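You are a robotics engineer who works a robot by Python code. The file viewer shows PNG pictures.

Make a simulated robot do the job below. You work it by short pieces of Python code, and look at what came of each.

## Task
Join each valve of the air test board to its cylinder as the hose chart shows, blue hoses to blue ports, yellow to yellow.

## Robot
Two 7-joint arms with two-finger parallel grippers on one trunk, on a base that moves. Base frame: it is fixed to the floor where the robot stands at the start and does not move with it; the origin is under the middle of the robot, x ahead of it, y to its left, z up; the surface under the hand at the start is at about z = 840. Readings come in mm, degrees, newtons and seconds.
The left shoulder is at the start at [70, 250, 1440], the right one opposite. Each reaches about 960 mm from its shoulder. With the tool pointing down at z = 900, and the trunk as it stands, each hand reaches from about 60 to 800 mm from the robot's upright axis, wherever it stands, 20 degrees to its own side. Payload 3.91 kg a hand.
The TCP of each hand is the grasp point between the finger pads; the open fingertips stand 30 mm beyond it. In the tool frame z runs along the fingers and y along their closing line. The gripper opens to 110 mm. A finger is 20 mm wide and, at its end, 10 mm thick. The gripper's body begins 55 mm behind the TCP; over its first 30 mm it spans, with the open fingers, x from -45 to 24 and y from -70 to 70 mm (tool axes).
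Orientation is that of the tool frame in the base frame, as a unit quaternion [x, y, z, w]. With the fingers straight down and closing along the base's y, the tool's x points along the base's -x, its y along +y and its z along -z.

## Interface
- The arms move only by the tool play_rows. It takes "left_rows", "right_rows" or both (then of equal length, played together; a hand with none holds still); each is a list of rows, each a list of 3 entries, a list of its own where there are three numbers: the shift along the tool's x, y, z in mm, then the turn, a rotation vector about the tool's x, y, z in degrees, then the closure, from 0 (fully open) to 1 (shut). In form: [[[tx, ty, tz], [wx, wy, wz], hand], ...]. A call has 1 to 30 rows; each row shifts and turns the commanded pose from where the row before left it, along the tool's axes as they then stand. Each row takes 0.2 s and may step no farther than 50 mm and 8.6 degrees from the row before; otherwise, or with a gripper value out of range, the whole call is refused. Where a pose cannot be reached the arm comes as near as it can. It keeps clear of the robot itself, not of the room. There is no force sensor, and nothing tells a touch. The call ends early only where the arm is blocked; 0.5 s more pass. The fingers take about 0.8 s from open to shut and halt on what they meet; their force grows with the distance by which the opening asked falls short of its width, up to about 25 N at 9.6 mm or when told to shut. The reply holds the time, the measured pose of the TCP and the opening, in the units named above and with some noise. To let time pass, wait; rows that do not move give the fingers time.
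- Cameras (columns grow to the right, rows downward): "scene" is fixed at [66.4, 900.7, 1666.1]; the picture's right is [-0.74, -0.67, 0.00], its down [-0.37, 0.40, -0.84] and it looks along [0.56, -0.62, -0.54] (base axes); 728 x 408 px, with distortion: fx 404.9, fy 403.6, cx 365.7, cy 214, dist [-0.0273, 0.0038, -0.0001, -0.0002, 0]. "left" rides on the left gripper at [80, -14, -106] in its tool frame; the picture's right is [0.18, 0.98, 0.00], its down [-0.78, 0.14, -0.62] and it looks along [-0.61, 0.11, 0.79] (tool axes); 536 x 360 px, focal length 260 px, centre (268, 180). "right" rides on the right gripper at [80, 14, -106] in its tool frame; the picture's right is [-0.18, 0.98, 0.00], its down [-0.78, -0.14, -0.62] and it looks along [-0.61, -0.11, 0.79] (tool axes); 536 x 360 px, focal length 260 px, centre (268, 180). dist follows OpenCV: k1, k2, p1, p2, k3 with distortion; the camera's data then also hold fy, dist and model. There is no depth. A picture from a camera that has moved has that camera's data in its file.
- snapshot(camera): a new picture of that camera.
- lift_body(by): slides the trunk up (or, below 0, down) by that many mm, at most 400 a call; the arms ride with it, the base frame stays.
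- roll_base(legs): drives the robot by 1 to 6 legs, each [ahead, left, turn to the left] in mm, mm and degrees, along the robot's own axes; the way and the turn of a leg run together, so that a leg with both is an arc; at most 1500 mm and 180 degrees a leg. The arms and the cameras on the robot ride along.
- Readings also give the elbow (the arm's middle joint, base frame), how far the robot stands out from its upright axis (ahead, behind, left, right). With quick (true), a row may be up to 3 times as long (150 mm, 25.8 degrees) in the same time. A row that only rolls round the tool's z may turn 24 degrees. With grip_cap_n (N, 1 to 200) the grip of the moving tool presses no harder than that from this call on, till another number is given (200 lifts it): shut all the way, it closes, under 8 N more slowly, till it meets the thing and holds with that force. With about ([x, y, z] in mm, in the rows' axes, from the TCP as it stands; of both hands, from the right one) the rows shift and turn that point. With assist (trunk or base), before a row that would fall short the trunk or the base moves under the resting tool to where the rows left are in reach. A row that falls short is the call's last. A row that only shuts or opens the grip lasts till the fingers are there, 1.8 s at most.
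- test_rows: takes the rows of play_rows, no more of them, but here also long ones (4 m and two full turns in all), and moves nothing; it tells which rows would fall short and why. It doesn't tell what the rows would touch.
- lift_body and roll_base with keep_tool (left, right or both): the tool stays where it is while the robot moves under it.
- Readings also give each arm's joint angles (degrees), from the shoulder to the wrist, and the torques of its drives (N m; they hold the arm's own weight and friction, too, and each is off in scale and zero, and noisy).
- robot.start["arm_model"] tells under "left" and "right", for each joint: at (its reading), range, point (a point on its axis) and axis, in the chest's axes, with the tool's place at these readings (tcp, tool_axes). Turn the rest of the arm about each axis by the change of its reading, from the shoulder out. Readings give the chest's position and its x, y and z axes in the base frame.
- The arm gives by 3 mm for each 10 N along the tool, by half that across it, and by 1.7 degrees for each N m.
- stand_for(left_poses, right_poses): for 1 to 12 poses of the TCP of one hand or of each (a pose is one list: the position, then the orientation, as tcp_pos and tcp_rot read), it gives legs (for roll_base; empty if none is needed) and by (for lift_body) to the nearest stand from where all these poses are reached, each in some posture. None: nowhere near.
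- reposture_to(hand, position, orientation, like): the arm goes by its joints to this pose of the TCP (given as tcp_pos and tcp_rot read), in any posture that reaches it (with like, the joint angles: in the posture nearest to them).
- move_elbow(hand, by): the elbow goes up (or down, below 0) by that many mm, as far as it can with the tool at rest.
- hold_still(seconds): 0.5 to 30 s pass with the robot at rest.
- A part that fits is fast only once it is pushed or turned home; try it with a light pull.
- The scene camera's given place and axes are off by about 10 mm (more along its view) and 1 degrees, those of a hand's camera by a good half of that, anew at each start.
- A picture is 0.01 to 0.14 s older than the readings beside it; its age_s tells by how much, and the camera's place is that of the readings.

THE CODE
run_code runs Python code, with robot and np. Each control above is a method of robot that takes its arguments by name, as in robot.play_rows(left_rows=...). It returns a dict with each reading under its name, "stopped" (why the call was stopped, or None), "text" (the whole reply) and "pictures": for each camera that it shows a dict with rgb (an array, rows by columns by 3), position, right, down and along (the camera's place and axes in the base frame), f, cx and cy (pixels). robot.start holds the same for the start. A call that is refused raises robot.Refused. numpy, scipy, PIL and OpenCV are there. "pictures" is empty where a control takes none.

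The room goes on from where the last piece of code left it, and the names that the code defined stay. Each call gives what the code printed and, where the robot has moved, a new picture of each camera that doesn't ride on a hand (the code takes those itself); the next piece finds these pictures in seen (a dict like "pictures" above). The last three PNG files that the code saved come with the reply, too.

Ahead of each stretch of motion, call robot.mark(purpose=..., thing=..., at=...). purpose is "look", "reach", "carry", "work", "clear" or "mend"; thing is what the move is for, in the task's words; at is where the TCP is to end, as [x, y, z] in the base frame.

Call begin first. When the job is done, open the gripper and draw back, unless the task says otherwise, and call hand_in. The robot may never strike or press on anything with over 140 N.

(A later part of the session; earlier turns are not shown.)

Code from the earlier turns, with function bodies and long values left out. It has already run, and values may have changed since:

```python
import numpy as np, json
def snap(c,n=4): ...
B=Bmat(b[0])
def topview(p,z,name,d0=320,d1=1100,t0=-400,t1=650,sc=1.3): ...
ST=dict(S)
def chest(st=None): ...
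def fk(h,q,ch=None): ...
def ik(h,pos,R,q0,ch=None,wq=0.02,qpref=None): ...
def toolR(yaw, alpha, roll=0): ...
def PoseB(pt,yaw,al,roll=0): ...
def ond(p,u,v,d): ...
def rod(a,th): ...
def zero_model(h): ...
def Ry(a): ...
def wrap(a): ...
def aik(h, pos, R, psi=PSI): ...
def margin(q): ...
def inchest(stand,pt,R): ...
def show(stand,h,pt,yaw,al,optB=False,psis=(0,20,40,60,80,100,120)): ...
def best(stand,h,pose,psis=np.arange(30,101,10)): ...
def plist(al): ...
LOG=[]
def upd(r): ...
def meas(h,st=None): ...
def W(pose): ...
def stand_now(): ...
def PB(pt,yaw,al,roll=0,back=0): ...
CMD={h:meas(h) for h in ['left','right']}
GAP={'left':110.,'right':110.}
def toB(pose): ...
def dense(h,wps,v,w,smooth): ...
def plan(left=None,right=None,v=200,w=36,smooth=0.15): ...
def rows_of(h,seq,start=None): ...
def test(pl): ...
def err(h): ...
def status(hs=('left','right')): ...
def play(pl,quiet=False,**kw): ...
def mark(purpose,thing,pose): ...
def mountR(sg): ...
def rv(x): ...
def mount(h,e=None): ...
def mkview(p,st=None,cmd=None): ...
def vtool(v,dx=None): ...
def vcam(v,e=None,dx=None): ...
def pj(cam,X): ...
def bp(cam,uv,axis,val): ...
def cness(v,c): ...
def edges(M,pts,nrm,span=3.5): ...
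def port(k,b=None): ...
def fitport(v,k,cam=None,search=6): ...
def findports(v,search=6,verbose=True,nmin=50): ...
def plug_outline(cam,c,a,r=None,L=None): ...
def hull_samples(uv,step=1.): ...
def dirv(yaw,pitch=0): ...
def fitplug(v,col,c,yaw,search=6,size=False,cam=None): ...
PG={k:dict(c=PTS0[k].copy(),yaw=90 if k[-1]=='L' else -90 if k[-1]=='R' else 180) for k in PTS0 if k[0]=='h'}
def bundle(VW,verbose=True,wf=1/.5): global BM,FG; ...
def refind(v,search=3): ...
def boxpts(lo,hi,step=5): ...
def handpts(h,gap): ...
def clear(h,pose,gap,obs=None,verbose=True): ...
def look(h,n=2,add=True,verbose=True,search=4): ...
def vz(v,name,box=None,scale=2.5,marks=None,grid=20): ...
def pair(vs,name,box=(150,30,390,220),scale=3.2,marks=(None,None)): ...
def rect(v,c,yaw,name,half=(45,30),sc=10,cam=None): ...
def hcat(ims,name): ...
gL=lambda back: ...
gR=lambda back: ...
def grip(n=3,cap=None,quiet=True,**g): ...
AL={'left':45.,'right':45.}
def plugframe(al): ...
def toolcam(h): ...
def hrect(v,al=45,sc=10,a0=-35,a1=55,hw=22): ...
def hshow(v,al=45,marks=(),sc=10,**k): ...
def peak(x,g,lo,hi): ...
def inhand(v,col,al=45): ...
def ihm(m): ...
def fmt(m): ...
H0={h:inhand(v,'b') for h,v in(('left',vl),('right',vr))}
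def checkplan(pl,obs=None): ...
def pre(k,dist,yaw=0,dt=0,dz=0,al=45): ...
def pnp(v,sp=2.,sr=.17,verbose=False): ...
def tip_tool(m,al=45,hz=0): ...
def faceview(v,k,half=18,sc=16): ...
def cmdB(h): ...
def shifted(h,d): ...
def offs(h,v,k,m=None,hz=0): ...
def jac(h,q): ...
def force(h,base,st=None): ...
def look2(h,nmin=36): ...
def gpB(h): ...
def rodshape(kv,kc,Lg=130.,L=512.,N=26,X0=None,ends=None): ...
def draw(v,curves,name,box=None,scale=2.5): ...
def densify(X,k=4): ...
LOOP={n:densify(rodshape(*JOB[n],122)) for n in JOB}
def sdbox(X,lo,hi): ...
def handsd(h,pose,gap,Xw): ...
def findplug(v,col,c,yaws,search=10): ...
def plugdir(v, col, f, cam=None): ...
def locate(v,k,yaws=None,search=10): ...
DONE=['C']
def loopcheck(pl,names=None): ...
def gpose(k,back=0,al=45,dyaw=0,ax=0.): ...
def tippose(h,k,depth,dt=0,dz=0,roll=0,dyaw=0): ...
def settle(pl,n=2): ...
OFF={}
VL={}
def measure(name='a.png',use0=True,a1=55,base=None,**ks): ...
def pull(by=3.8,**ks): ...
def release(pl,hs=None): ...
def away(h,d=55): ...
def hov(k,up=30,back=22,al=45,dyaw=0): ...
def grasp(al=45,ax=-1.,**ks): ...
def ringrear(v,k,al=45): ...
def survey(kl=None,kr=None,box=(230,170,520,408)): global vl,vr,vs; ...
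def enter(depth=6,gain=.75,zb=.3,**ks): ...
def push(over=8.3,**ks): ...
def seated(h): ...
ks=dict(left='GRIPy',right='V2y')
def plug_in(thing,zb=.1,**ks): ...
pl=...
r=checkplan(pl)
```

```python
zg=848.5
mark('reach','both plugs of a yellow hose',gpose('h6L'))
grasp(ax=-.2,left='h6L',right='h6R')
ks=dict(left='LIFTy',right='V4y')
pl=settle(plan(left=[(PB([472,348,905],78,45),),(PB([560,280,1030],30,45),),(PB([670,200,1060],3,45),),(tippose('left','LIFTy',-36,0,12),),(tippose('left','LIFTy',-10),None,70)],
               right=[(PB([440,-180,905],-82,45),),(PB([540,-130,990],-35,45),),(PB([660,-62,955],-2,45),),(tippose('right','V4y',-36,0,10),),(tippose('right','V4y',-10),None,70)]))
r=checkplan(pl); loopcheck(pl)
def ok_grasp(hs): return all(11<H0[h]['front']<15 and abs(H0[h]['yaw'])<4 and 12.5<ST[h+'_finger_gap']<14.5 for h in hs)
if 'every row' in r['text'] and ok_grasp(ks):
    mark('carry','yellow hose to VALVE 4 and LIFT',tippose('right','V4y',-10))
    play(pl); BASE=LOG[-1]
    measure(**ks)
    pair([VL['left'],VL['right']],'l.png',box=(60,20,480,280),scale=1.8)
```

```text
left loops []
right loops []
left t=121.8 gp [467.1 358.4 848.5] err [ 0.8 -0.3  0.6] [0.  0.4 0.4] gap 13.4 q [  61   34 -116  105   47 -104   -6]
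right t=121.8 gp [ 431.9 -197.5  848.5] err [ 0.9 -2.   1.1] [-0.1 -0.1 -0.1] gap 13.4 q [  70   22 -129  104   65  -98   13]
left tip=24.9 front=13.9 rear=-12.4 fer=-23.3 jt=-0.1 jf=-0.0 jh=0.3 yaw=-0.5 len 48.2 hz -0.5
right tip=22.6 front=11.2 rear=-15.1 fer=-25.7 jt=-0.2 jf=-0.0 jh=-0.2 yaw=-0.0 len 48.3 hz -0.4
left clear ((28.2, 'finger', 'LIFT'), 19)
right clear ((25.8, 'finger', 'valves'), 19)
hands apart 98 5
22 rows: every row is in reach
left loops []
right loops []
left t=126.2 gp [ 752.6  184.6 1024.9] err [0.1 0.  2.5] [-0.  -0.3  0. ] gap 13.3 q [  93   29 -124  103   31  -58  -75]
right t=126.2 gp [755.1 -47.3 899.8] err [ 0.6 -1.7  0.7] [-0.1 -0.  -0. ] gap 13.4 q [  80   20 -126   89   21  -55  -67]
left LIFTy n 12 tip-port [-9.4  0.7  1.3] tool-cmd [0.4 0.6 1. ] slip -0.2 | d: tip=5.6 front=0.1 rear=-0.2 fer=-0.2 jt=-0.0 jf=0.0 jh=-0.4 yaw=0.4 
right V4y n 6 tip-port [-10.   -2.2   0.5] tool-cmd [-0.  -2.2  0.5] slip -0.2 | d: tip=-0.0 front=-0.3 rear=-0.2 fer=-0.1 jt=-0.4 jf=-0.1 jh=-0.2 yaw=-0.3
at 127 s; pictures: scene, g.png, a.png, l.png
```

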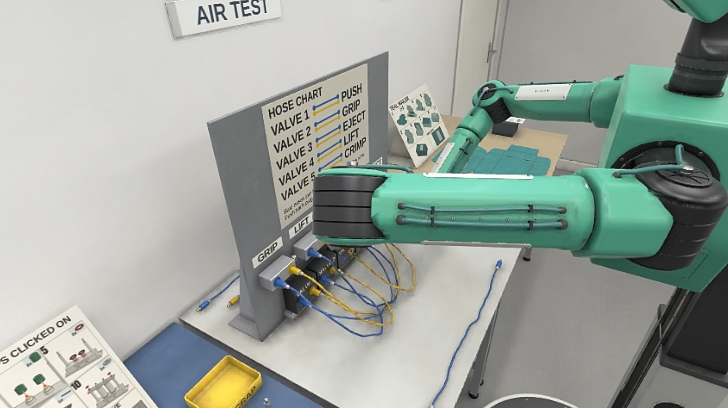

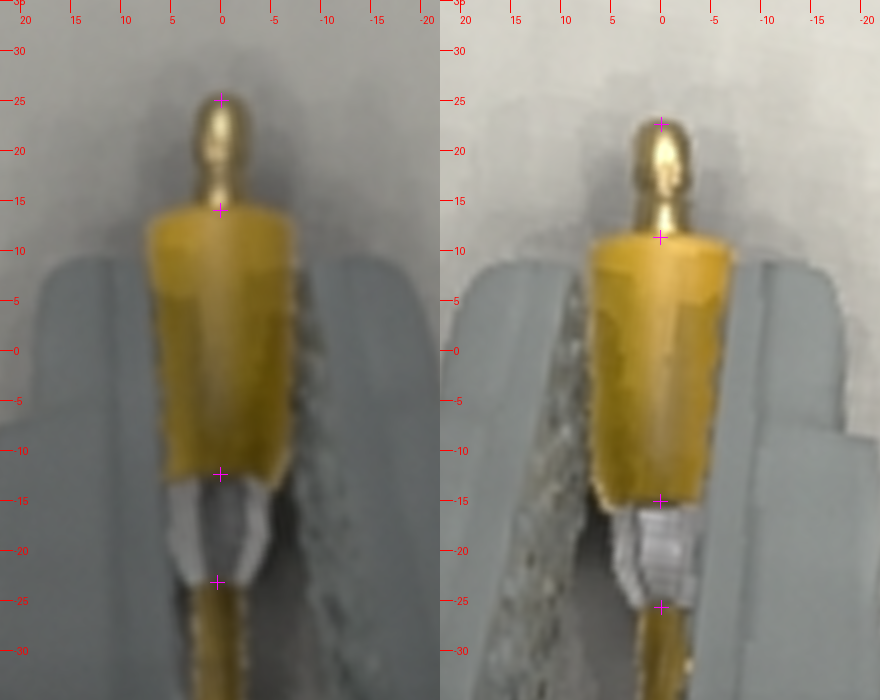

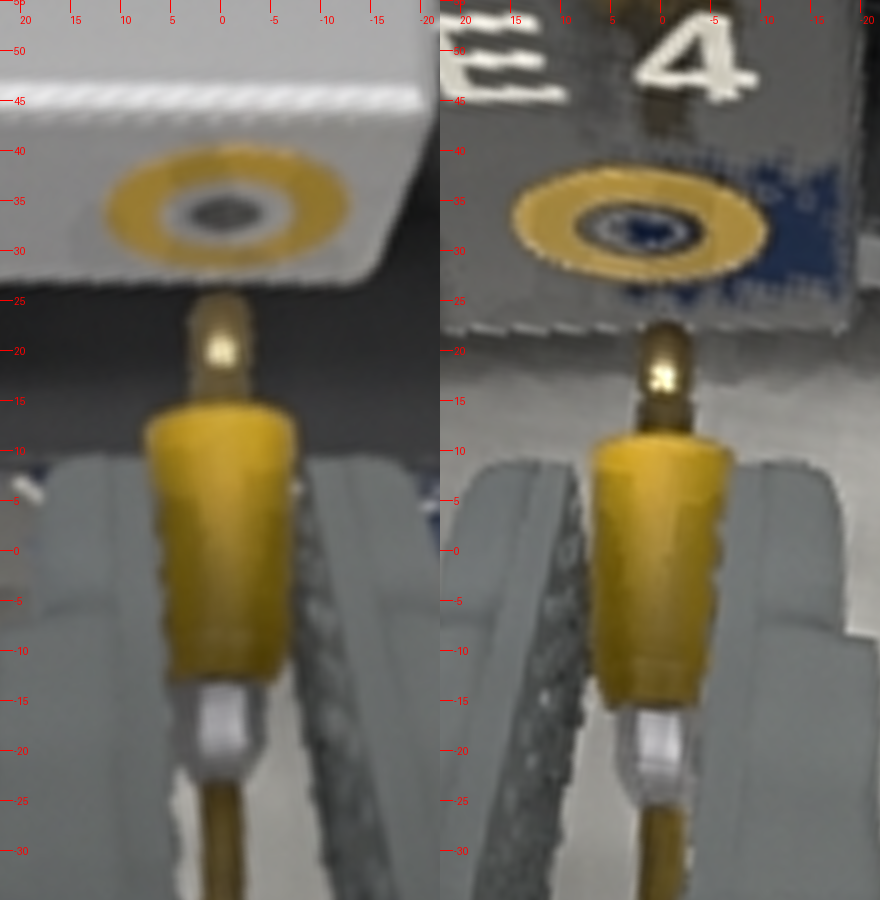

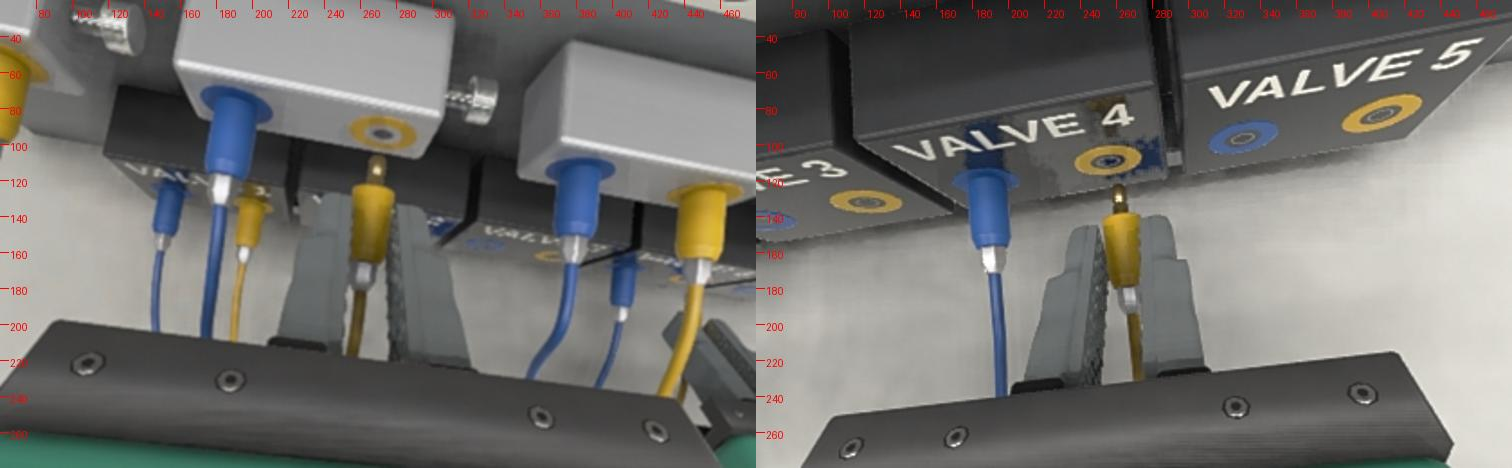

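```python
enter.__defaults__=(6,.88,.1)
plug_in('yellow plugs into VALVE 4 and LIFT',**ks)
```

```text
left LIFTy n 10 tip-port [ 3.3 -0.6 -0.6] tool-cmd [-2.2 -0.2  0.3] slip -0.6 | d: tip=2.8 front=0.1 rear=-0.8 fer=-0.4 jt=0.4 jf=0.4 jh=-0.5 yaw=1.1 F [ 5.4 -2.1 -2.2]
right V4y n 6 tip-port [1.1 0.7 0.7] tool-cmd [-4.9 -1.1  1.1] slip -0.2 | d: tip=3.8 front=-0.1 rear=-0.2 fer=-0.2 jt=-0.1 jf=-0.0 jh=-0.2 yaw=0.1 F [10.6  2.2 -6.6]
NOT ENTERED
at 128 s; pictures: scene, a.png
```

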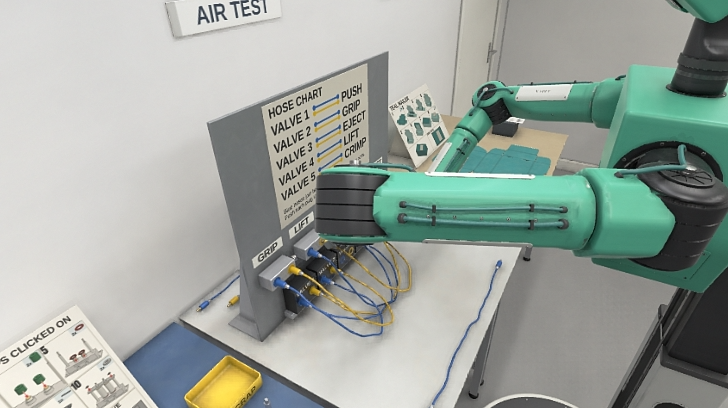

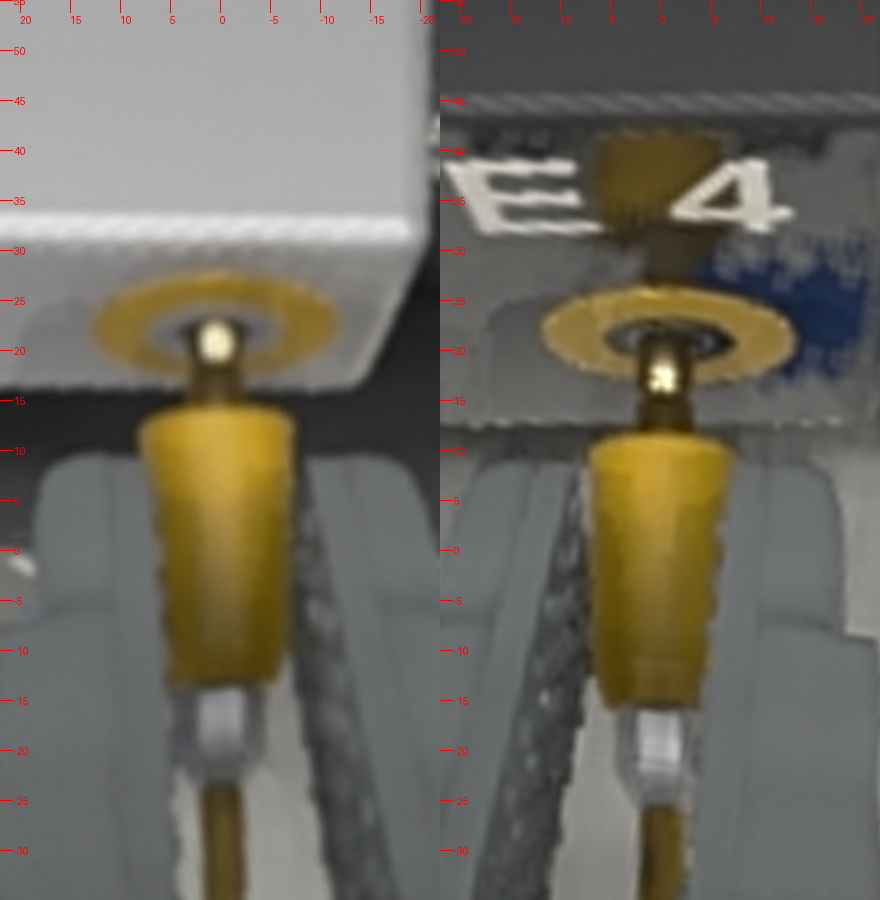

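```python
mark('mend','yellow plug at VALVE 4',cmdB('right'))
play(plan(left=[(shifted('left',[0,.4,.9]),None,4)],right=[(shifted('right',[-5.5,0,.3]),None,25),(shifted('right',[-5.5,-.7,1.2]),None,8),(shifted('right',[0,-.7,1.2]),None,14)],smooth=.06),quiet=True)
measure(base=BASE,**ks)
```

```text
left LIFTy n 10 tip-port [ 3.9 -0.5 -1. ] tool-cmd [-1.5 -0.3 -0.8] slip -0.6 | d: tip=2.1 front=0.0 rear=-0.8 fer=-0.5 jt=0.4 jf=0.3 jh=-0.4 yaw=1.0 F [ 6.9 -1.9 -2. ]
right V4y n 6 tip-port [3.  0.1 1.1] tool-cmd [-2.9 -1.1  0.2] slip -0.3 | d: tip=1.5 front=-0.2 rear=-0.4 fer=-0.2 jt=-0.1 jf=-0.0 jh=-0.2 yaw=0.0 F [ 5.9  1.  -3.6]
at 129 s; pictures: scene, a.png
```

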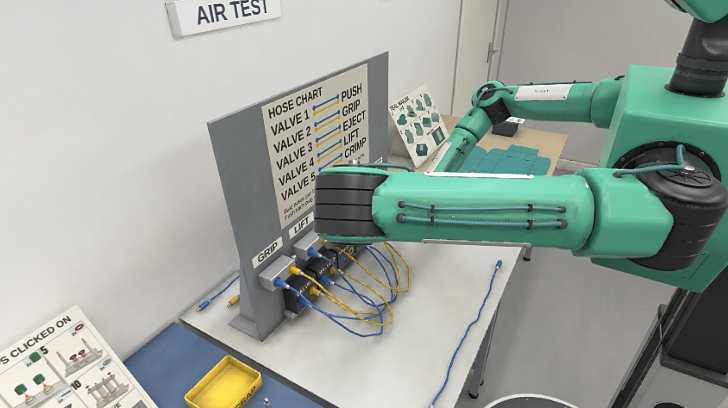

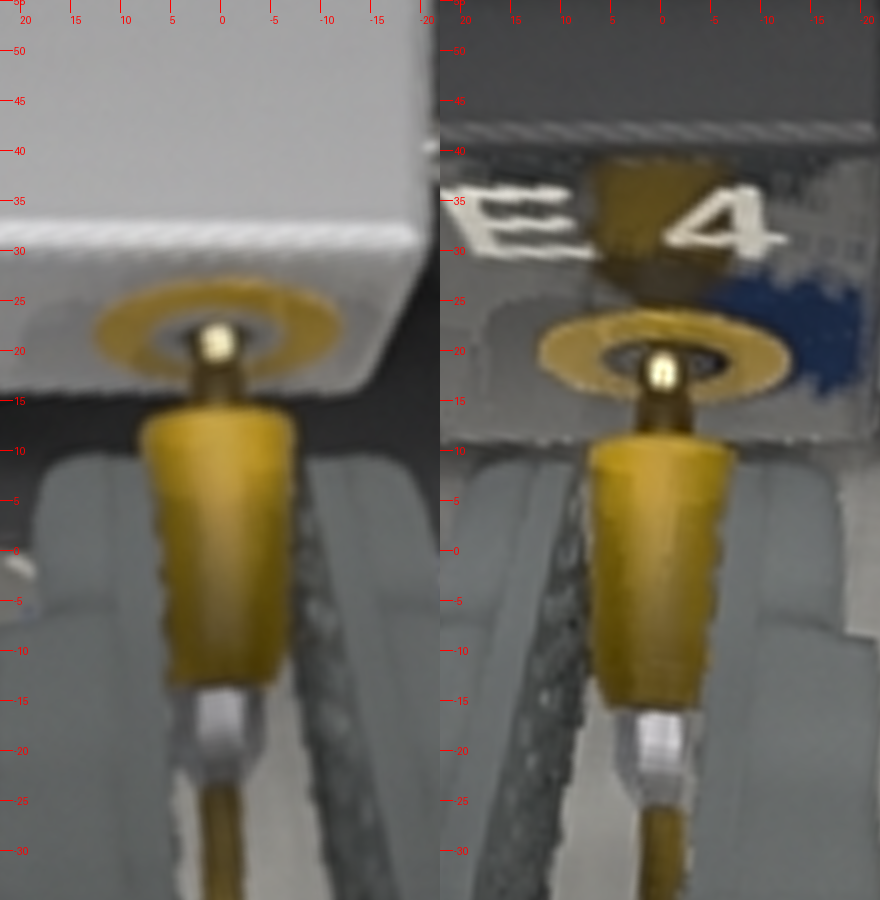

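```python
def push(over=8.3,adj={},**ks):
    wp={}
    for h in ks:
        c=np.array(adj.get(h,[0,0,0.]),float); dx=12.8+over-OFF[h]['o'][0]+OFF[h]['e'][0]; wp[h]=[(shifted(h,c+[dx*.15,0,0]),None,10),(shifted(h,c+[dx,0,0]),None,16)]
    play(settle(plan(**wp,smooth=.08),1),quiet=True)
    ims=measure(base=BASE,a1=35,**ks); print({h:(round(seated(h),1),ringrear(VL[h],k,AL[h])) for h,k in ks.items()}); return ims
mark('work','yellow plugs into VALVE 4 and LIFT',tippose('right','V4y',12.8))
ims=push(adj=dict(left=[0,.4,1.4],right=[0,0,.3]),**ks)
if all(seated(h)>12.0 for h in ks): ims+=pull(by=4.3,**ks); hcat(ims,'a.png')
```

```text
left LIFTy n 6 tip-port [12.6 -0.1  1.1] tool-cmd [-8.3 -0.3  0.3] slip -0.5 | d: tip=3.6 front=2.4 rear=-0.6 fer=-0.4 jt=1.8 jf=-0.0 jh=-0.4 yaw=2.6 F [16.5 -0.9 -2.1]
right V4y n 6 tip-port [12.4 -0.2  1.3] tool-cmd [-8.5 -1.4  0.5] slip -0.4 | d: tip=2.9 front=2.2 rear=-0.5 fer=-0.3 jt=-1.5 jf=-2.5 jh=-0.1 yaw=-1.6 F [18.9  2.2 -4.2]
{'left': (np.float64(12.6), 29.55), 'right': (np.float64(12.1), 29.05)}
left LIFTy n 6 tip-port [12.6 -0.1  1.6] tool-cmd [ 4.  -0.1  0.1] slip -0.4 | d: tip=2.4 front=2.5 rear=-0.5 fer=-0.4 jt=0.7 jf=-0.1 jh=-0.5 yaw=1.4 F [-3.3  2.4 -0.9]
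right V4y n 6 tip-port [12.4 -0.2  1.7] tool-cmd [ 4.  -1.5  0.4] slip -0.3 | d: tip=4.0 front=2.4 rear=-0.4 fer=-0.3 jt=-1.5 jf=-2.6 jh=-0.1 yaw=-1.6 F [-4.4 -1.5 -0.5]
left depth pushed 12.6 pulled 12.9
right depth pushed 12.1 pulled 12.3
at 132 s; pictures: scene, a.png
```

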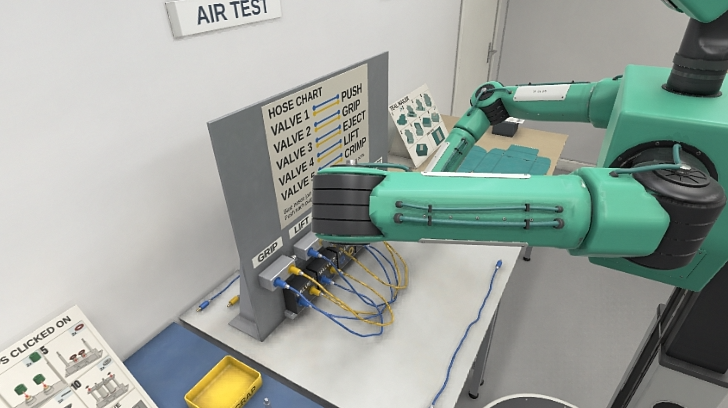

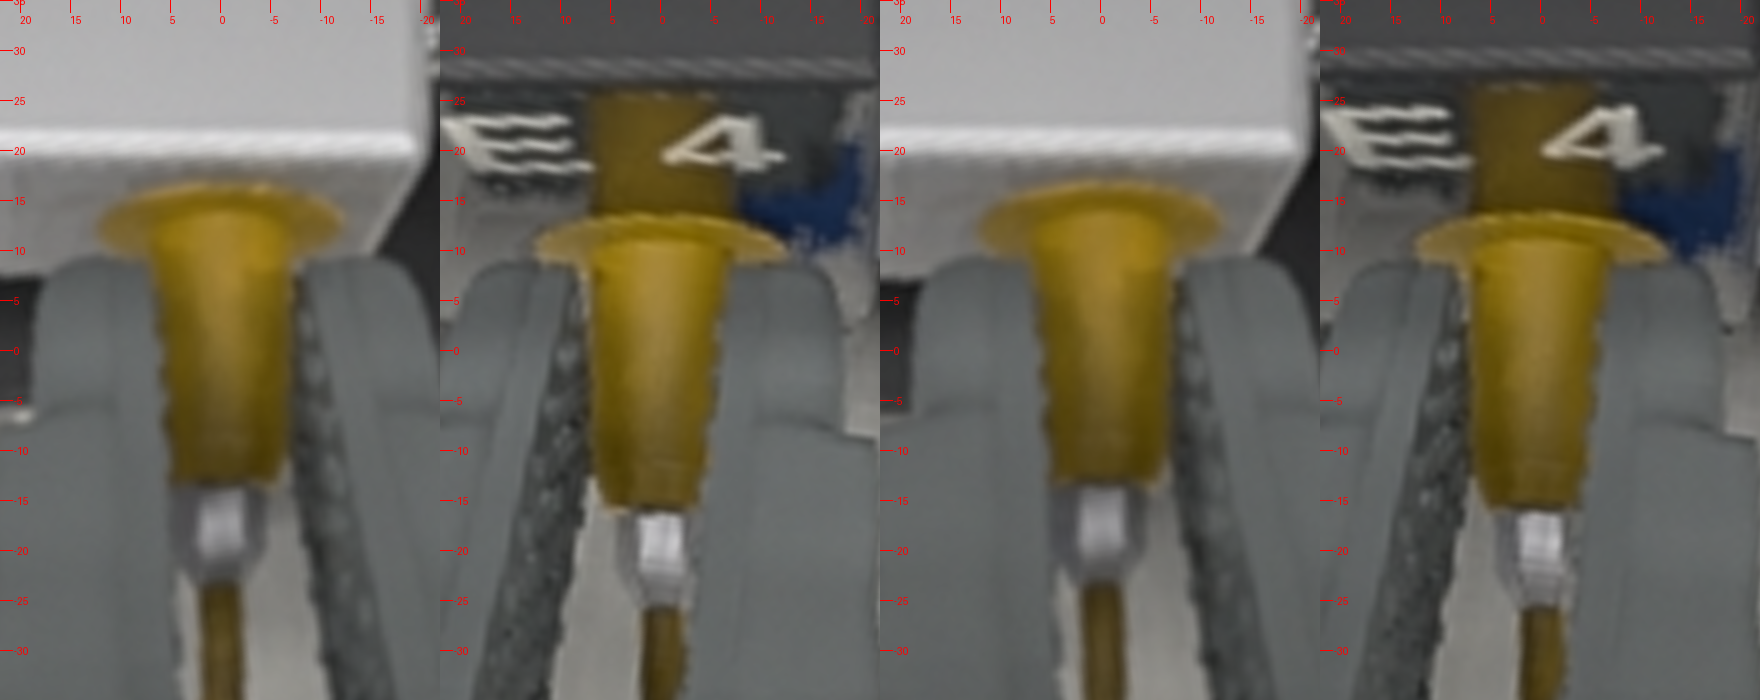

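```python
DONE.append('H')
PG['h7L']['yaw']=90; PG['h7R']['yaw']=-91
pl=release(plan(left=[(away('left',50),30),(PB([580,300,1040],35,46),30),(PB([415,385,935],82,46),30),(hov('h7L',12,20),30)],right=[(shifted('right',[-40,-4,45]),30),(PB([600,-100,985],-30,46),30),(PB([420,-150,925],-82,46),30),(hov('h7R',12,20),30)]))
r=checkplan(pl); loopcheck(pl)
if 'every row' in r['text']:
    mark('clear','yellow hose at VALVE 4 and LIFT',away('left',50)); play(settle(pl,1))
    vl=look2('left'); vr=look2('right'); locate(vl,'h7L'); locate(vr,'h7R'); locate(vr,'h8F'); pair([vl,vr],'a.png',box=(120,10,420,250),scale=2.5)
```

```text
left clear ((9.7, 'finger', 'LIFT'), 0)
right clear ((7.5, 'finger', 'valves'), 0)
hands apart 102 12
19 rows: every row is in reach
left loops [('H', (9, 'finger'), 0)]
right loops [('H', (9, 'finger'), 0)]
left t=137.0 gp [388.  377.1 874.6] err [-0.7  1.   0.3] [ 0.2  0.2 -0.2] gap 30.0 q [  61   40 -120  118   47 -108    5]
right t=137.0 gp [ 389.3 -151.2  874.6] err [ 1.6 -1.7  1.4] [ 0.2  0.2 -0.2] gap 30.4 q [  68   18 -126  110   66 -104   20]
h7L [387.4 390.8 848.7] yaw 90.4 / 90.7 q 0.90 moved [-0.6 -0.5]
h7R [ 388.7 -165.8  848.7] yaw -89.8 / -90.3 q 0.96 moved [-0.3 -0.5]
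h8F [ 440.5 -283.8  848.7] yaw 181.8 / 179.8 q 0.83 moved [2.1 0.7]
at 137 s; pictures: scene, a.png
```

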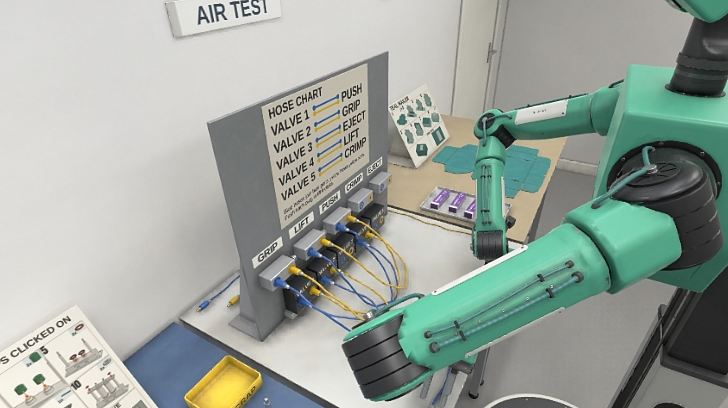

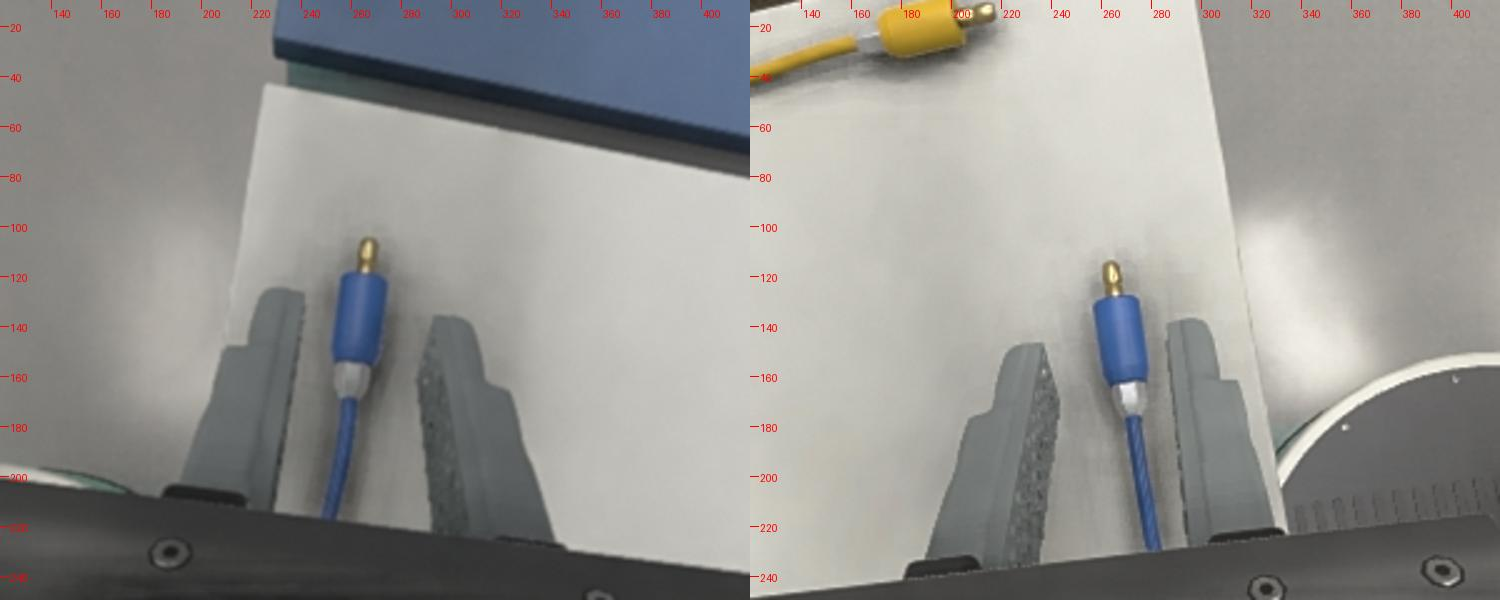

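```python
CMD['right']=(CMD['right'][0]+B@[.4,-1.4,.4],CMD['right'][1]); CMD['left']=(CMD['left'][0]+B@[0,0,.6],CMD['left'][1]); zg=848.6
mark('reach','both plugs of a blue hose',gpose('h7L'))
grasp(ax=-.1,left='h7L',right='h7R')
ks=dict(right='V5b')
pl=settle(plan(left=[(PB([395,375,905],80,45),),(PB([520,260,1030],35,45),),(PB([660,120,1075],3,45),),(PB([700,90,1075],0,45),None,70)],
               right=[(PB([398,-155,905],-80,45),),(PB([520,-140,985],-32,45),),(PB([660,-104,950],-2,45),),(tippose('right','V5b',-36,0,10),),(tippose('right','V5b',-10,0,.6),None,70)]))
r=checkplan(pl); loopcheck(pl)
if 'every row' in r['text'] and ok_grasp(['left','right']):
    mark('carry','blue hose to VALVE 5 and CRIMP',tippose('right','V5b',-10))
    play(pl); BASE=LOG[-1]
    measure(**ks); vz(VL['right'],'r.png',scale=2)
```

```text
left loops []
right loops []
left t=139.5 gp [387.4 390.7 848.6] err [-0.7  0.3 -0.5] [0.2 0.1 0.2] gap 13.1 q [  59   40 -120  114   45 -105    4]
right t=139.5 gp [ 388.7 -165.7  848.6] err [-0.2  1.2 -0.6] [0.2 0.1 0.1] gap 13.5 q [  66   18 -128  108   63 -102   18]
left tip=24.3 front=13.2 rear=-13.5 fer=-24.6 jt=-0.6 jf=-0.3 jh=-0.0 yaw=-0.7 len 48.9 hz 0.7
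right tip=26.9 front=15.4 rear=-11.3 fer=-22.1 jt=0.0 jf=-0.0 jh=-0.2 yaw=0.3 len 49.0 hz 0.4
left clear ((89.9, 'finger', 'PUSH'), 18)
right clear ((30.1, 'finger', 'valves'), 18)
hands apart 91 18
21 rows: every row is in reach
left loops []
right loops []
at 140 s; pictures: scene, g.png
```

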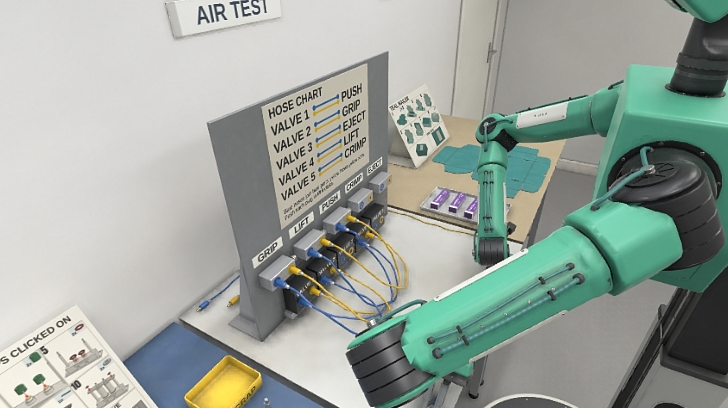

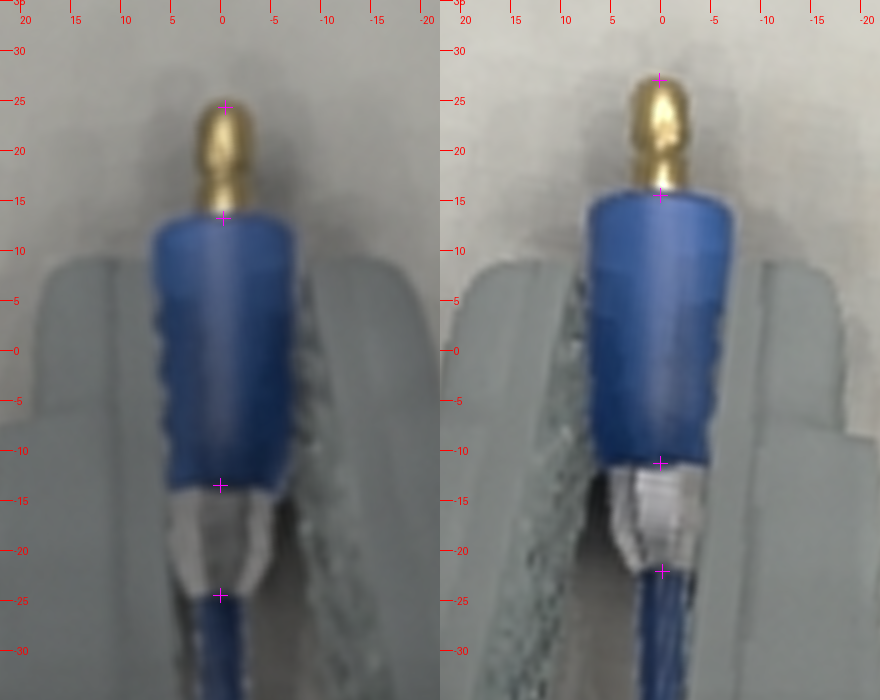

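```python
mark('carry','blue hose to VALVE 5 and CRIMP',tippose('right','V5b',-10))
play(pl); BASE=LOG[-1]
measure(**ks); vz(VL['right'],'r.png',scale=2)
```

```text
left t=144.6 gp [ 700.   90. 1075.] err [-0.6  0.8 -1. ] [0.1 0.2 0.1] gap 13.2 q [  96   19 -120  109   38  -70  -70]
right t=144.6 gp [750.8 -97.4 899.7] err [-0.5 -0.8  0.1] [ 0.1 -0.3 -0.1] gap 13.5 q [  78   28 -123   92   17  -54  -70]
right V5b n 5 tip-port [-11.1  -0.4   0.9] tool-cmd [-1.2 -0.2  0.1] slip -0.1 | d: tip=-0.2 front=-0.3 rear=-0.1 fer=0.0 jt=-0.4 jf=-0.2 jh=0.1 yaw=-0.6
at 145 s; pictures: scene, a.png, r.png
```

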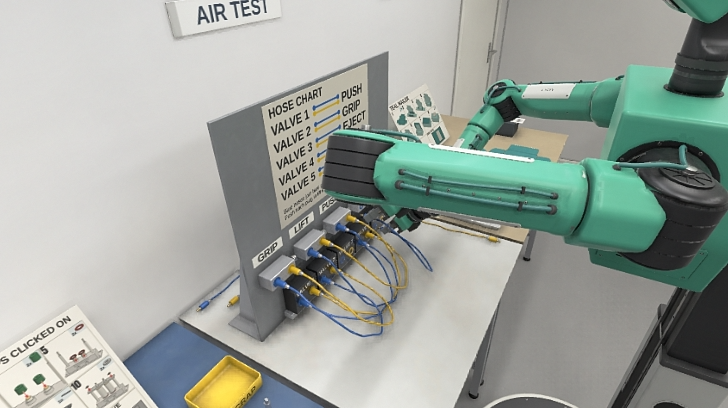

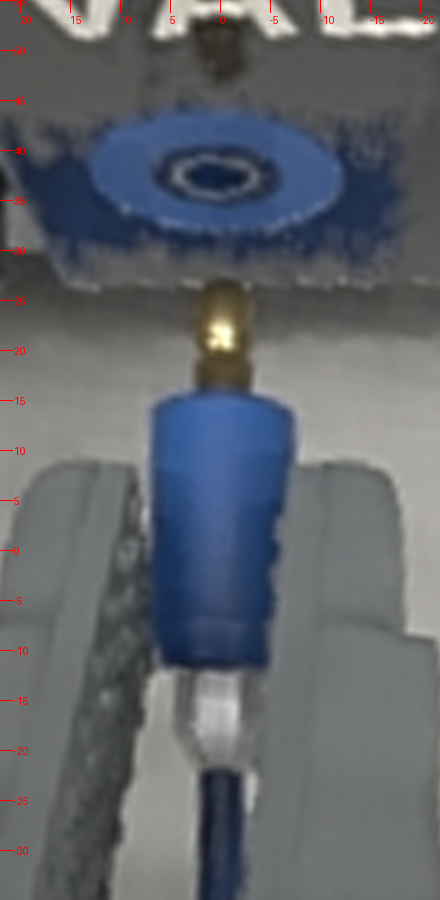

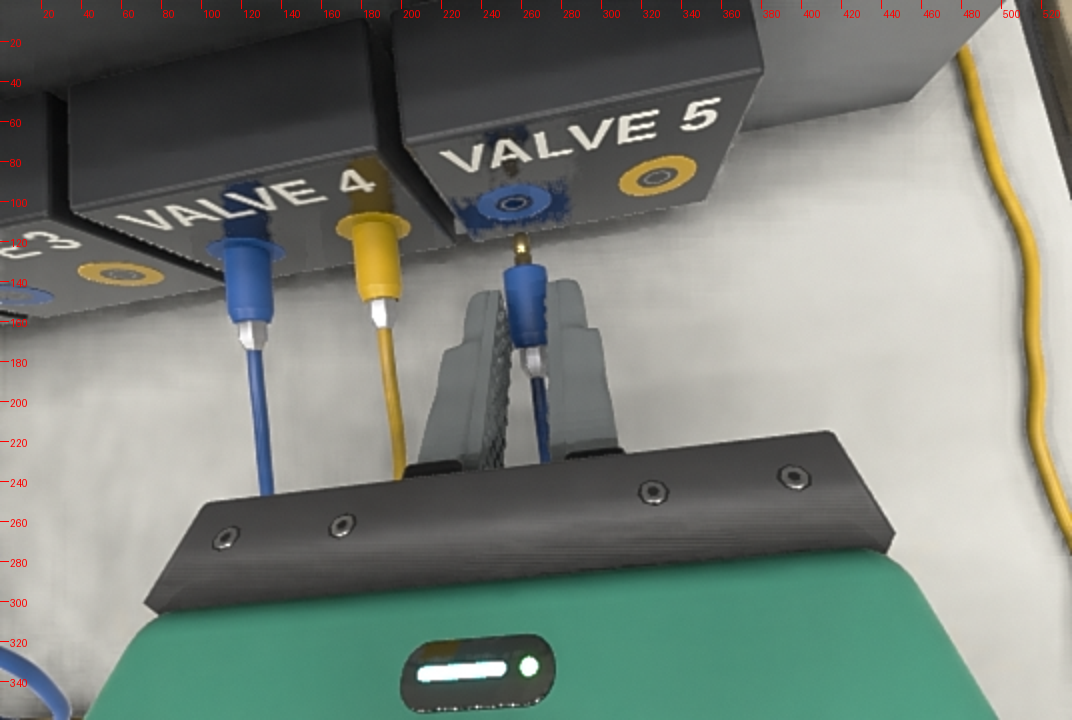

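```python
def enter(depth=6,gain=.75,zb=.8,**ks):
    wp={}
    for h in ks:
        o=OFF[h]['o']; m=OFF[h]['m']; dj=np.clip(m['jt']-H0[h]['jt'],-.6,.6)*.5 if np.isfinite(m['jt']) else 0
        c=np.array([0,-(o[1]+dj)*gain,-(o[2]-zb)*gain]); wp[h]=[(shifted(h,c+[-4-o[0],0,0]),None,25),(shifted(h,c+[depth-o[0],0,0]),None,16)]
    play(plan(**wp,smooth=.08),quiet=True); measure(base=BASE,**ks)
    return all(OFF[h]['o'][0]>2.3 and abs(OFF[h]['slip'])<1 for h in ks)
def plug_in(thing,zb=.8,**ks):
    h0=next(iter(ks)); mark('work',thing,tippose(h0,ks[h0],12.8))
    if not enter(zb=zb,**ks): print('NOT ENTERED'); return False
    ims=push(adj={h:[0,-.6*OFF[h]['o'][1],np.clip(.6*(zb-OFF[h]['o'][2]),-.3,1.2)] for h in ks},**ks)
    if not all(seated(h)>12.0 for h in ks): print('NOT HOME'); return False
    ims+=pull(by=4.3,**ks); hcat(ims,'a.png'); return True
plug_in('blue plug into VALVE 5',**ks)
```

```text
right V5b n 5 tip-port [ 4.3  0.1 -0.1] tool-cmd [-2.8 -0.2 -0.7] slip -0.3 | d: tip=-2.6 front=-0.2 rear=-0.4 fer=-0.2 jt=0.1 jf=-0.0 jh=-0.1 yaw=0.3 F [ 4.1  0.3 -0.9]
right V5b n 5 tip-port [12.6 -0.  -0.1] tool-cmd [-8.3 -0.1 -0.9] slip -0.4 | d: tip=3.1 front=3.0 rear=-0.5 fer=-0.3 jt=-0.1 jf=0.1 jh=-0.1 yaw=-0.0 F [15.3  2.5 -1.1]
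{'right': (np.float64(11.6), 30.38)}
NOT HOME
at 149 s; pictures: scene, a.png
```

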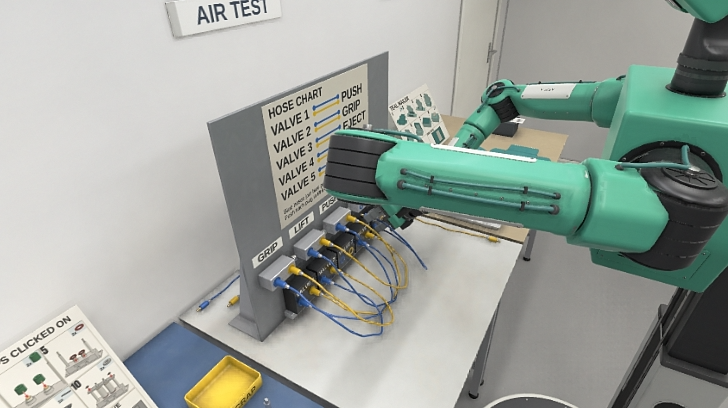

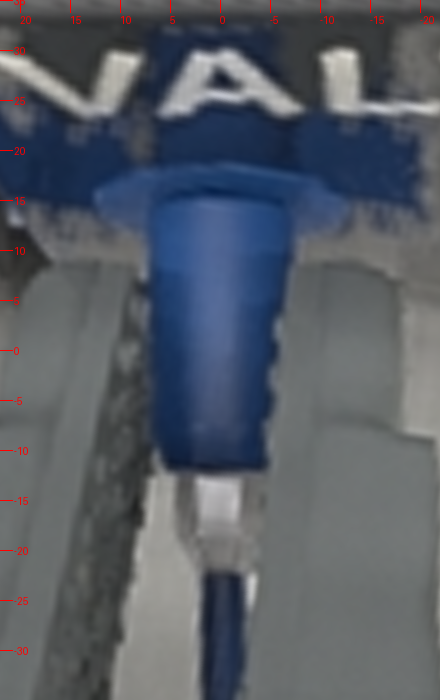

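```python
ims=measure(base=BASE,a1=35,name=None,**ks)
play(settle(plan(right=[(shifted('right',[3,0,1.]),None,8)],smooth=.06),1),quiet=True)
ims+=measure(base=BASE,a1=35,**ks); print(seated('right'),ringrear(VL['right'],'V5b')); hcat(ims,'a.png')
```

```text
right V5b n 5 tip-port [12.6 -0.  -0. ] tool-cmd [-8.3 -0.1 -0.8] slip -0.4 | d: tip=3.1 front=3.0 rear=-0.5 fer=-0.3 jt=-0.0 jf=0.2 jh=-0.1 yaw=0.0 F [15.3  2.5 -1.1]
right V5b n 5 tip-port [12.9 -0.1  0.4] tool-cmd [-10.9  -0.3  -1.1] slip -0.5 | d: tip=2.1 front=2.4 rear=-0.5 fer=-0.4 jt=0.1 jf=0.3 jh=-0.1 yaw=0.2 F [23.2  2.5 -3.4]
12.033737259338103 29.82
at 151 s; pictures: scene, a.png
```

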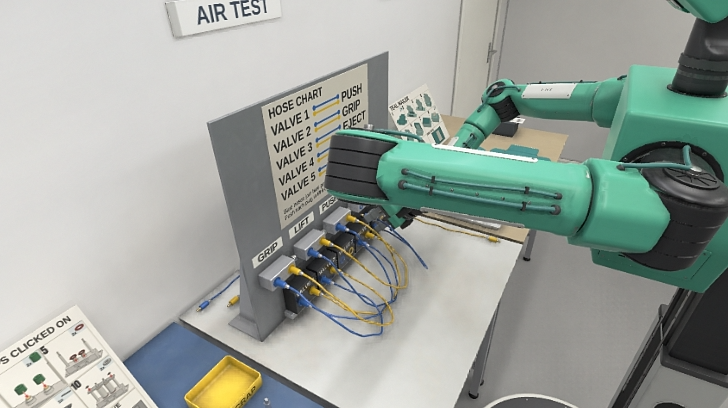

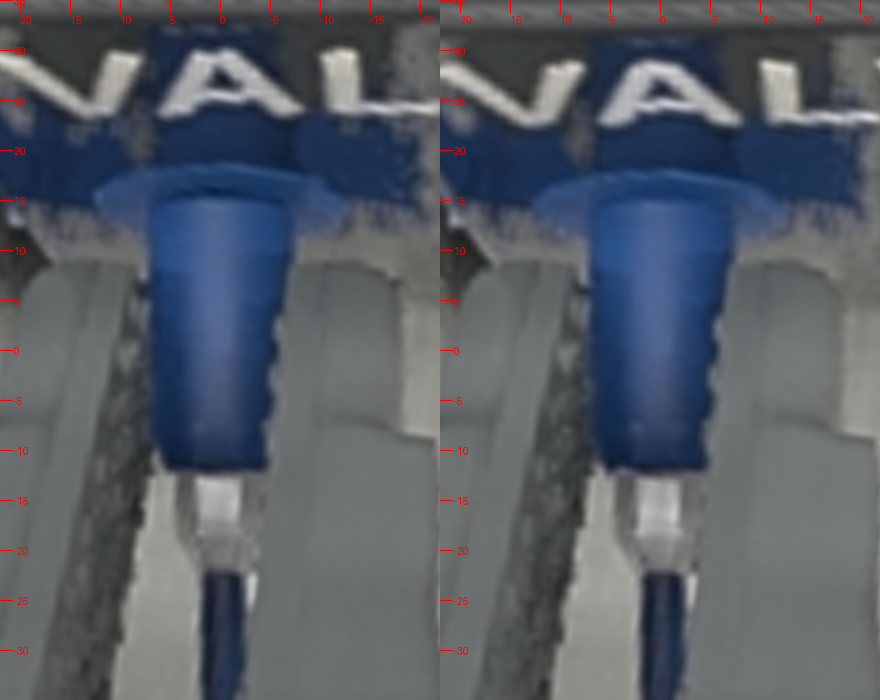

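```python
ims+=pull(by=4.3,**ks); print(ringrear(VL['right'],'V5b')); hcat(ims[1:],'a.png')
c8=PG['h8F']['c']
def g8(up,al=90): return PB([c8[0]+2,c8[1],843.2+up],0,al)
pl=release(plan(left=[(PB([700,88,1075],0,45),None,3),(PB([712,0,1062],0,45),None,110),(tippose('left','CRIMPb',-34,2,12),None,110),(tippose('left','CRIMPb',-10,0,.8),None,60)],
   right=[(shifted('right',[-40,-6,45]),30),(PB([600,-230,980],0,58),32),(g8(70,84),34),(g8(30),34)]),hs=['right'])
settle(pl,1); r=checkplan(pl); loopcheck(pl)
sv=dict(CMD),dict(GAP)
st_=stand_now()
for pose in [g8(0),PB([400,-200,870],-45,90),PB([430,0,870],-85,90),PB([440,190,844],-90,90)]:
    q,el=aik('right',*inchest(st_,*pose),np.radians([60,90,110])); print(np.round(q[:,0]))
```

```text
right V5b n 5 tip-port [13.   0.   1.4] tool-cmd [ 4.  -0.2 -1. ] slip -0.3 | d: tip=2.9 front=2.3 rear=-0.4 fer=-0.3 jt=-0.2 jf=-0.3 jh=0.2 yaw=-0.4 F [-7.  -0.5  2.2]
right depth pushed 12.0 pulled 12.6
29.59
left clear ((27.8, 'finger', 'CRIMP'), 15)
right clear ((11.1, 'finger', 'valves'), 1)
hands apart 89 3
17 rows: every row is in reach
left loops []
right loops []
[[  -5.   46.  -23.  116.   38.  -89. -146.]
 [  24.   64.  -65.  116.   49.  -70. -127.]
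 [  62.   64. -111.  116.   54.  -56. -115.]]
[[   3.   48.  -41.  126.   36.  -91.  -82.]
 [  43.   59.  -90.  126.   45.  -73.  -61.]
 [  72.   54. -125.  126.   48.  -60.  -47.]]
[[  40.   27.  -83.  114.   43.  -91.  -12.]
 [  66.   24. -113.  114.   55.  -72.    5.]
 [  81.   16. -129.  114.   61.  -57.   15.]]
[[  47.   -0.  -93.   88.   47.  -86.    1.]
 [  67.   -5. -115.   88.   66.  -68.   13.]
 [  78.  -12. -128.   88.   77.  -55.   18.]]
at 152 s; pictures: scene, a.png
```

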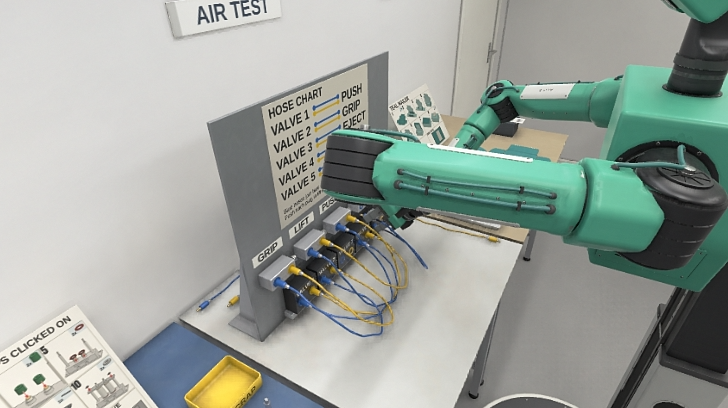

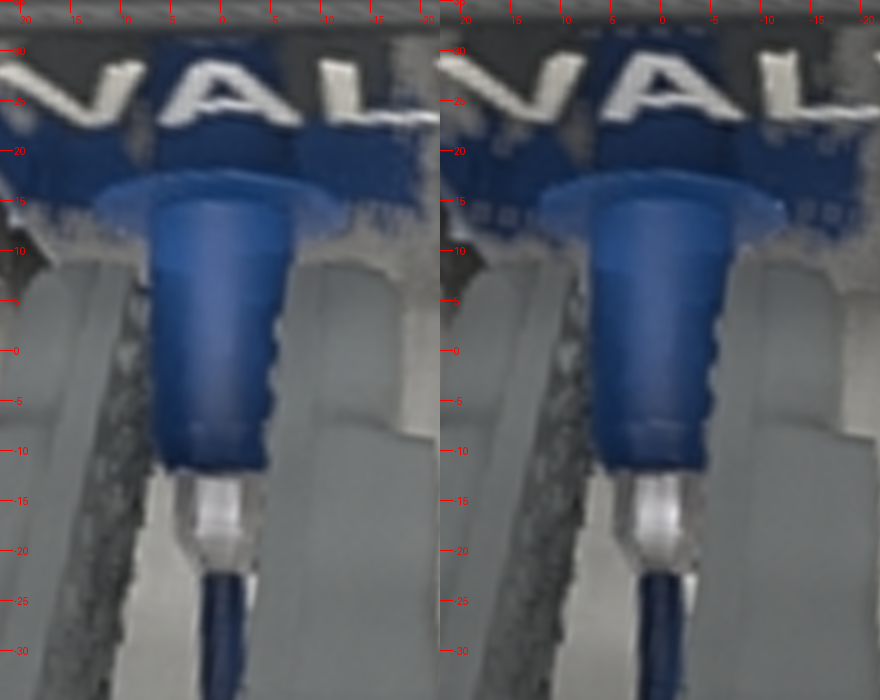

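```python
mark('carry','blue hose to CRIMP',tippose('left','CRIMPb',-10))
play(pl); BASE=LOG[-1]; ks=dict(left='CRIMPb')
measure(**ks); vr=look2('right'); locate(vr,'h8F'); pair([VL['left'],vr],'l.png',box=(60,0,480,280),scale=1.8)
```

```text
left t=157.2 gp [ 753.   -18.9 1024.5] err [ 2.2  1.7 -1. ] [0.3 0.  0.3] gap 13.2 q [  88    2 -118   85   40  -66  -74]
right t=157.2 gp [ 442.5 -283.8  873.2] err [ 0.7  0.9 -2.3] [ 0.1 -0.1 -0.3] gap 33.3 q [  74   64 -122  120   56  -55 -111]
left CRIMPb n 10 tip-port [-8.8  1.1 -0.4] tool-cmd [ 1.2  0.9 -1.2] slip -0.2 | d: tip=3.9 front=0.1 rear=-0.3 fer=-0.1 jt=0.5 jf=0.2 jh=-0.1 yaw=0.7 
h8F [ 438.  -285.7  848.7] yaw 179.3 / 179.7 q 0.89 moved [-2.5 -1.8]
at 158 s; pictures: scene, a.png, l.png
```

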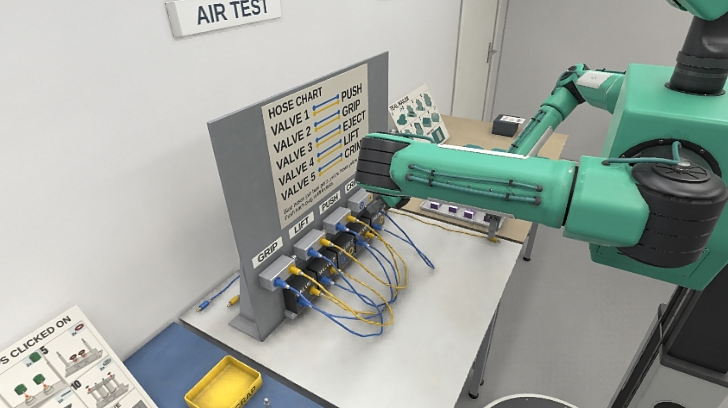

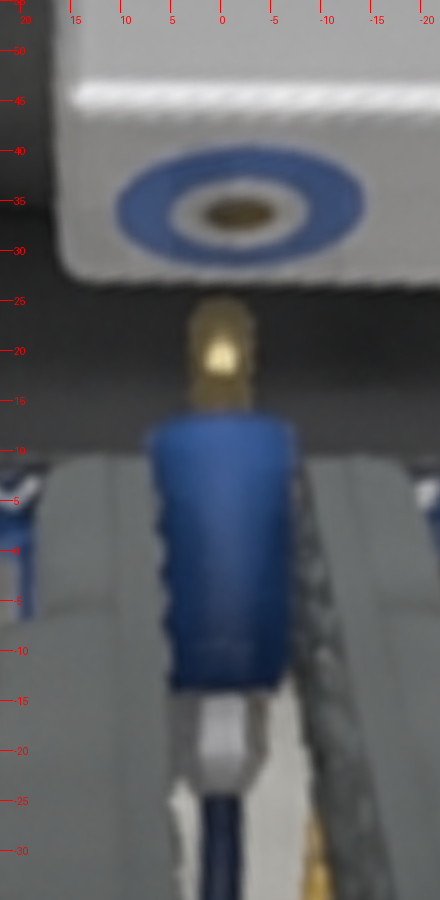

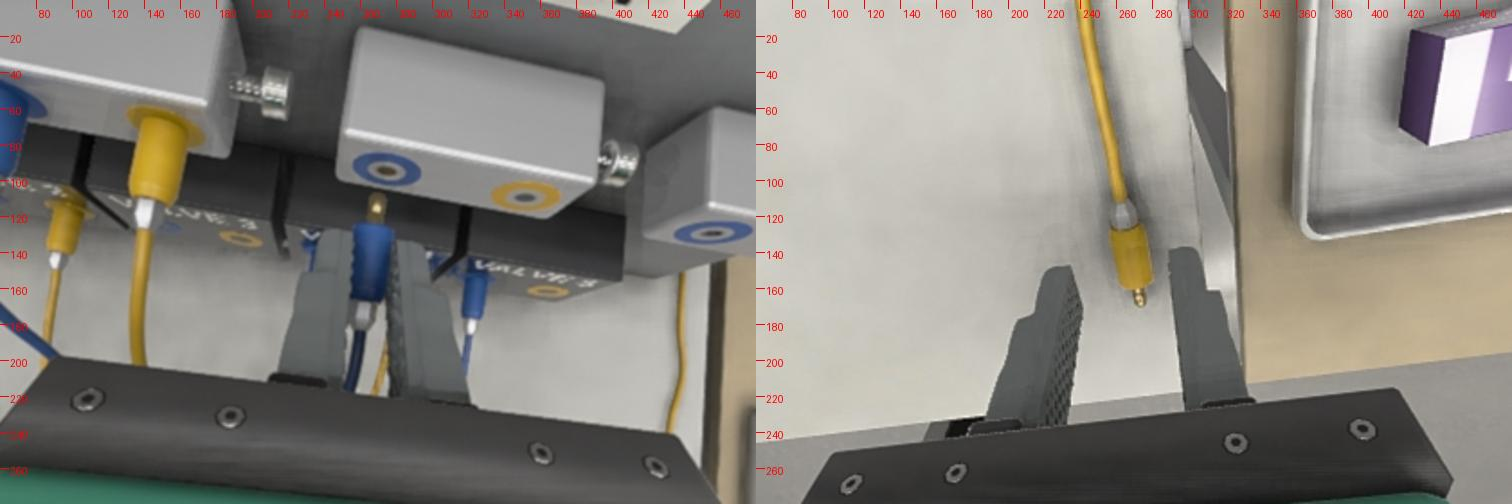

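```python
push.__defaults__=(9.5,{})
plug_in('blue plug into CRIMP',**ks)
vs=mkview(snap('scene',3)); print(bp(vcam(vs),(433,268),2,845)); draw(vs,[(LOOP['I'][::4],'red')],'s.png',(330,180,530,360),6)
```

```text
left CRIMPb n 10 tip-port [ 3.8 -0.5  1.3] tool-cmd [-1.   0.3 -0.3] slip -0.2 | d: tip=-1.4 front=0.1 rear=-0.3 fer=-0.1 jt=-1.7 jf=0.2 jh=-0.1 yaw=-1.9 F [ 3.  -0.6  0.4]
left CRIMPb n 8 tip-port [13.5 -0.6  0.7] tool-cmd [-8.5 -0.2  0.1] slip -0.4 | d: tip=5.2 front=1.8 rear=-0.5 fer=-0.2 jt=1.1 jf=0.3 jh=-0.1 yaw=1.4 F [22.4 -3.9 -1.4]
{'left': (np.float64(13.1), 29.22)}
left CRIMPb n 9 tip-port [13.5 -0.5  0.9] tool-cmd [ 3.8  0.1 -0.8] slip -0.3 | d: tip=1.7 front=2.1 rear=-0.4 fer=-0.2 jt=-0.4 jf=0.3 jh=-2.1 yaw=2.0 F [-5.2  0.9 -0.3]
left depth pushed 13.1 pulled 13.2
[558.33 -53.82 845.  ]
at 162 s; pictures: scene, a.png, s.png
```

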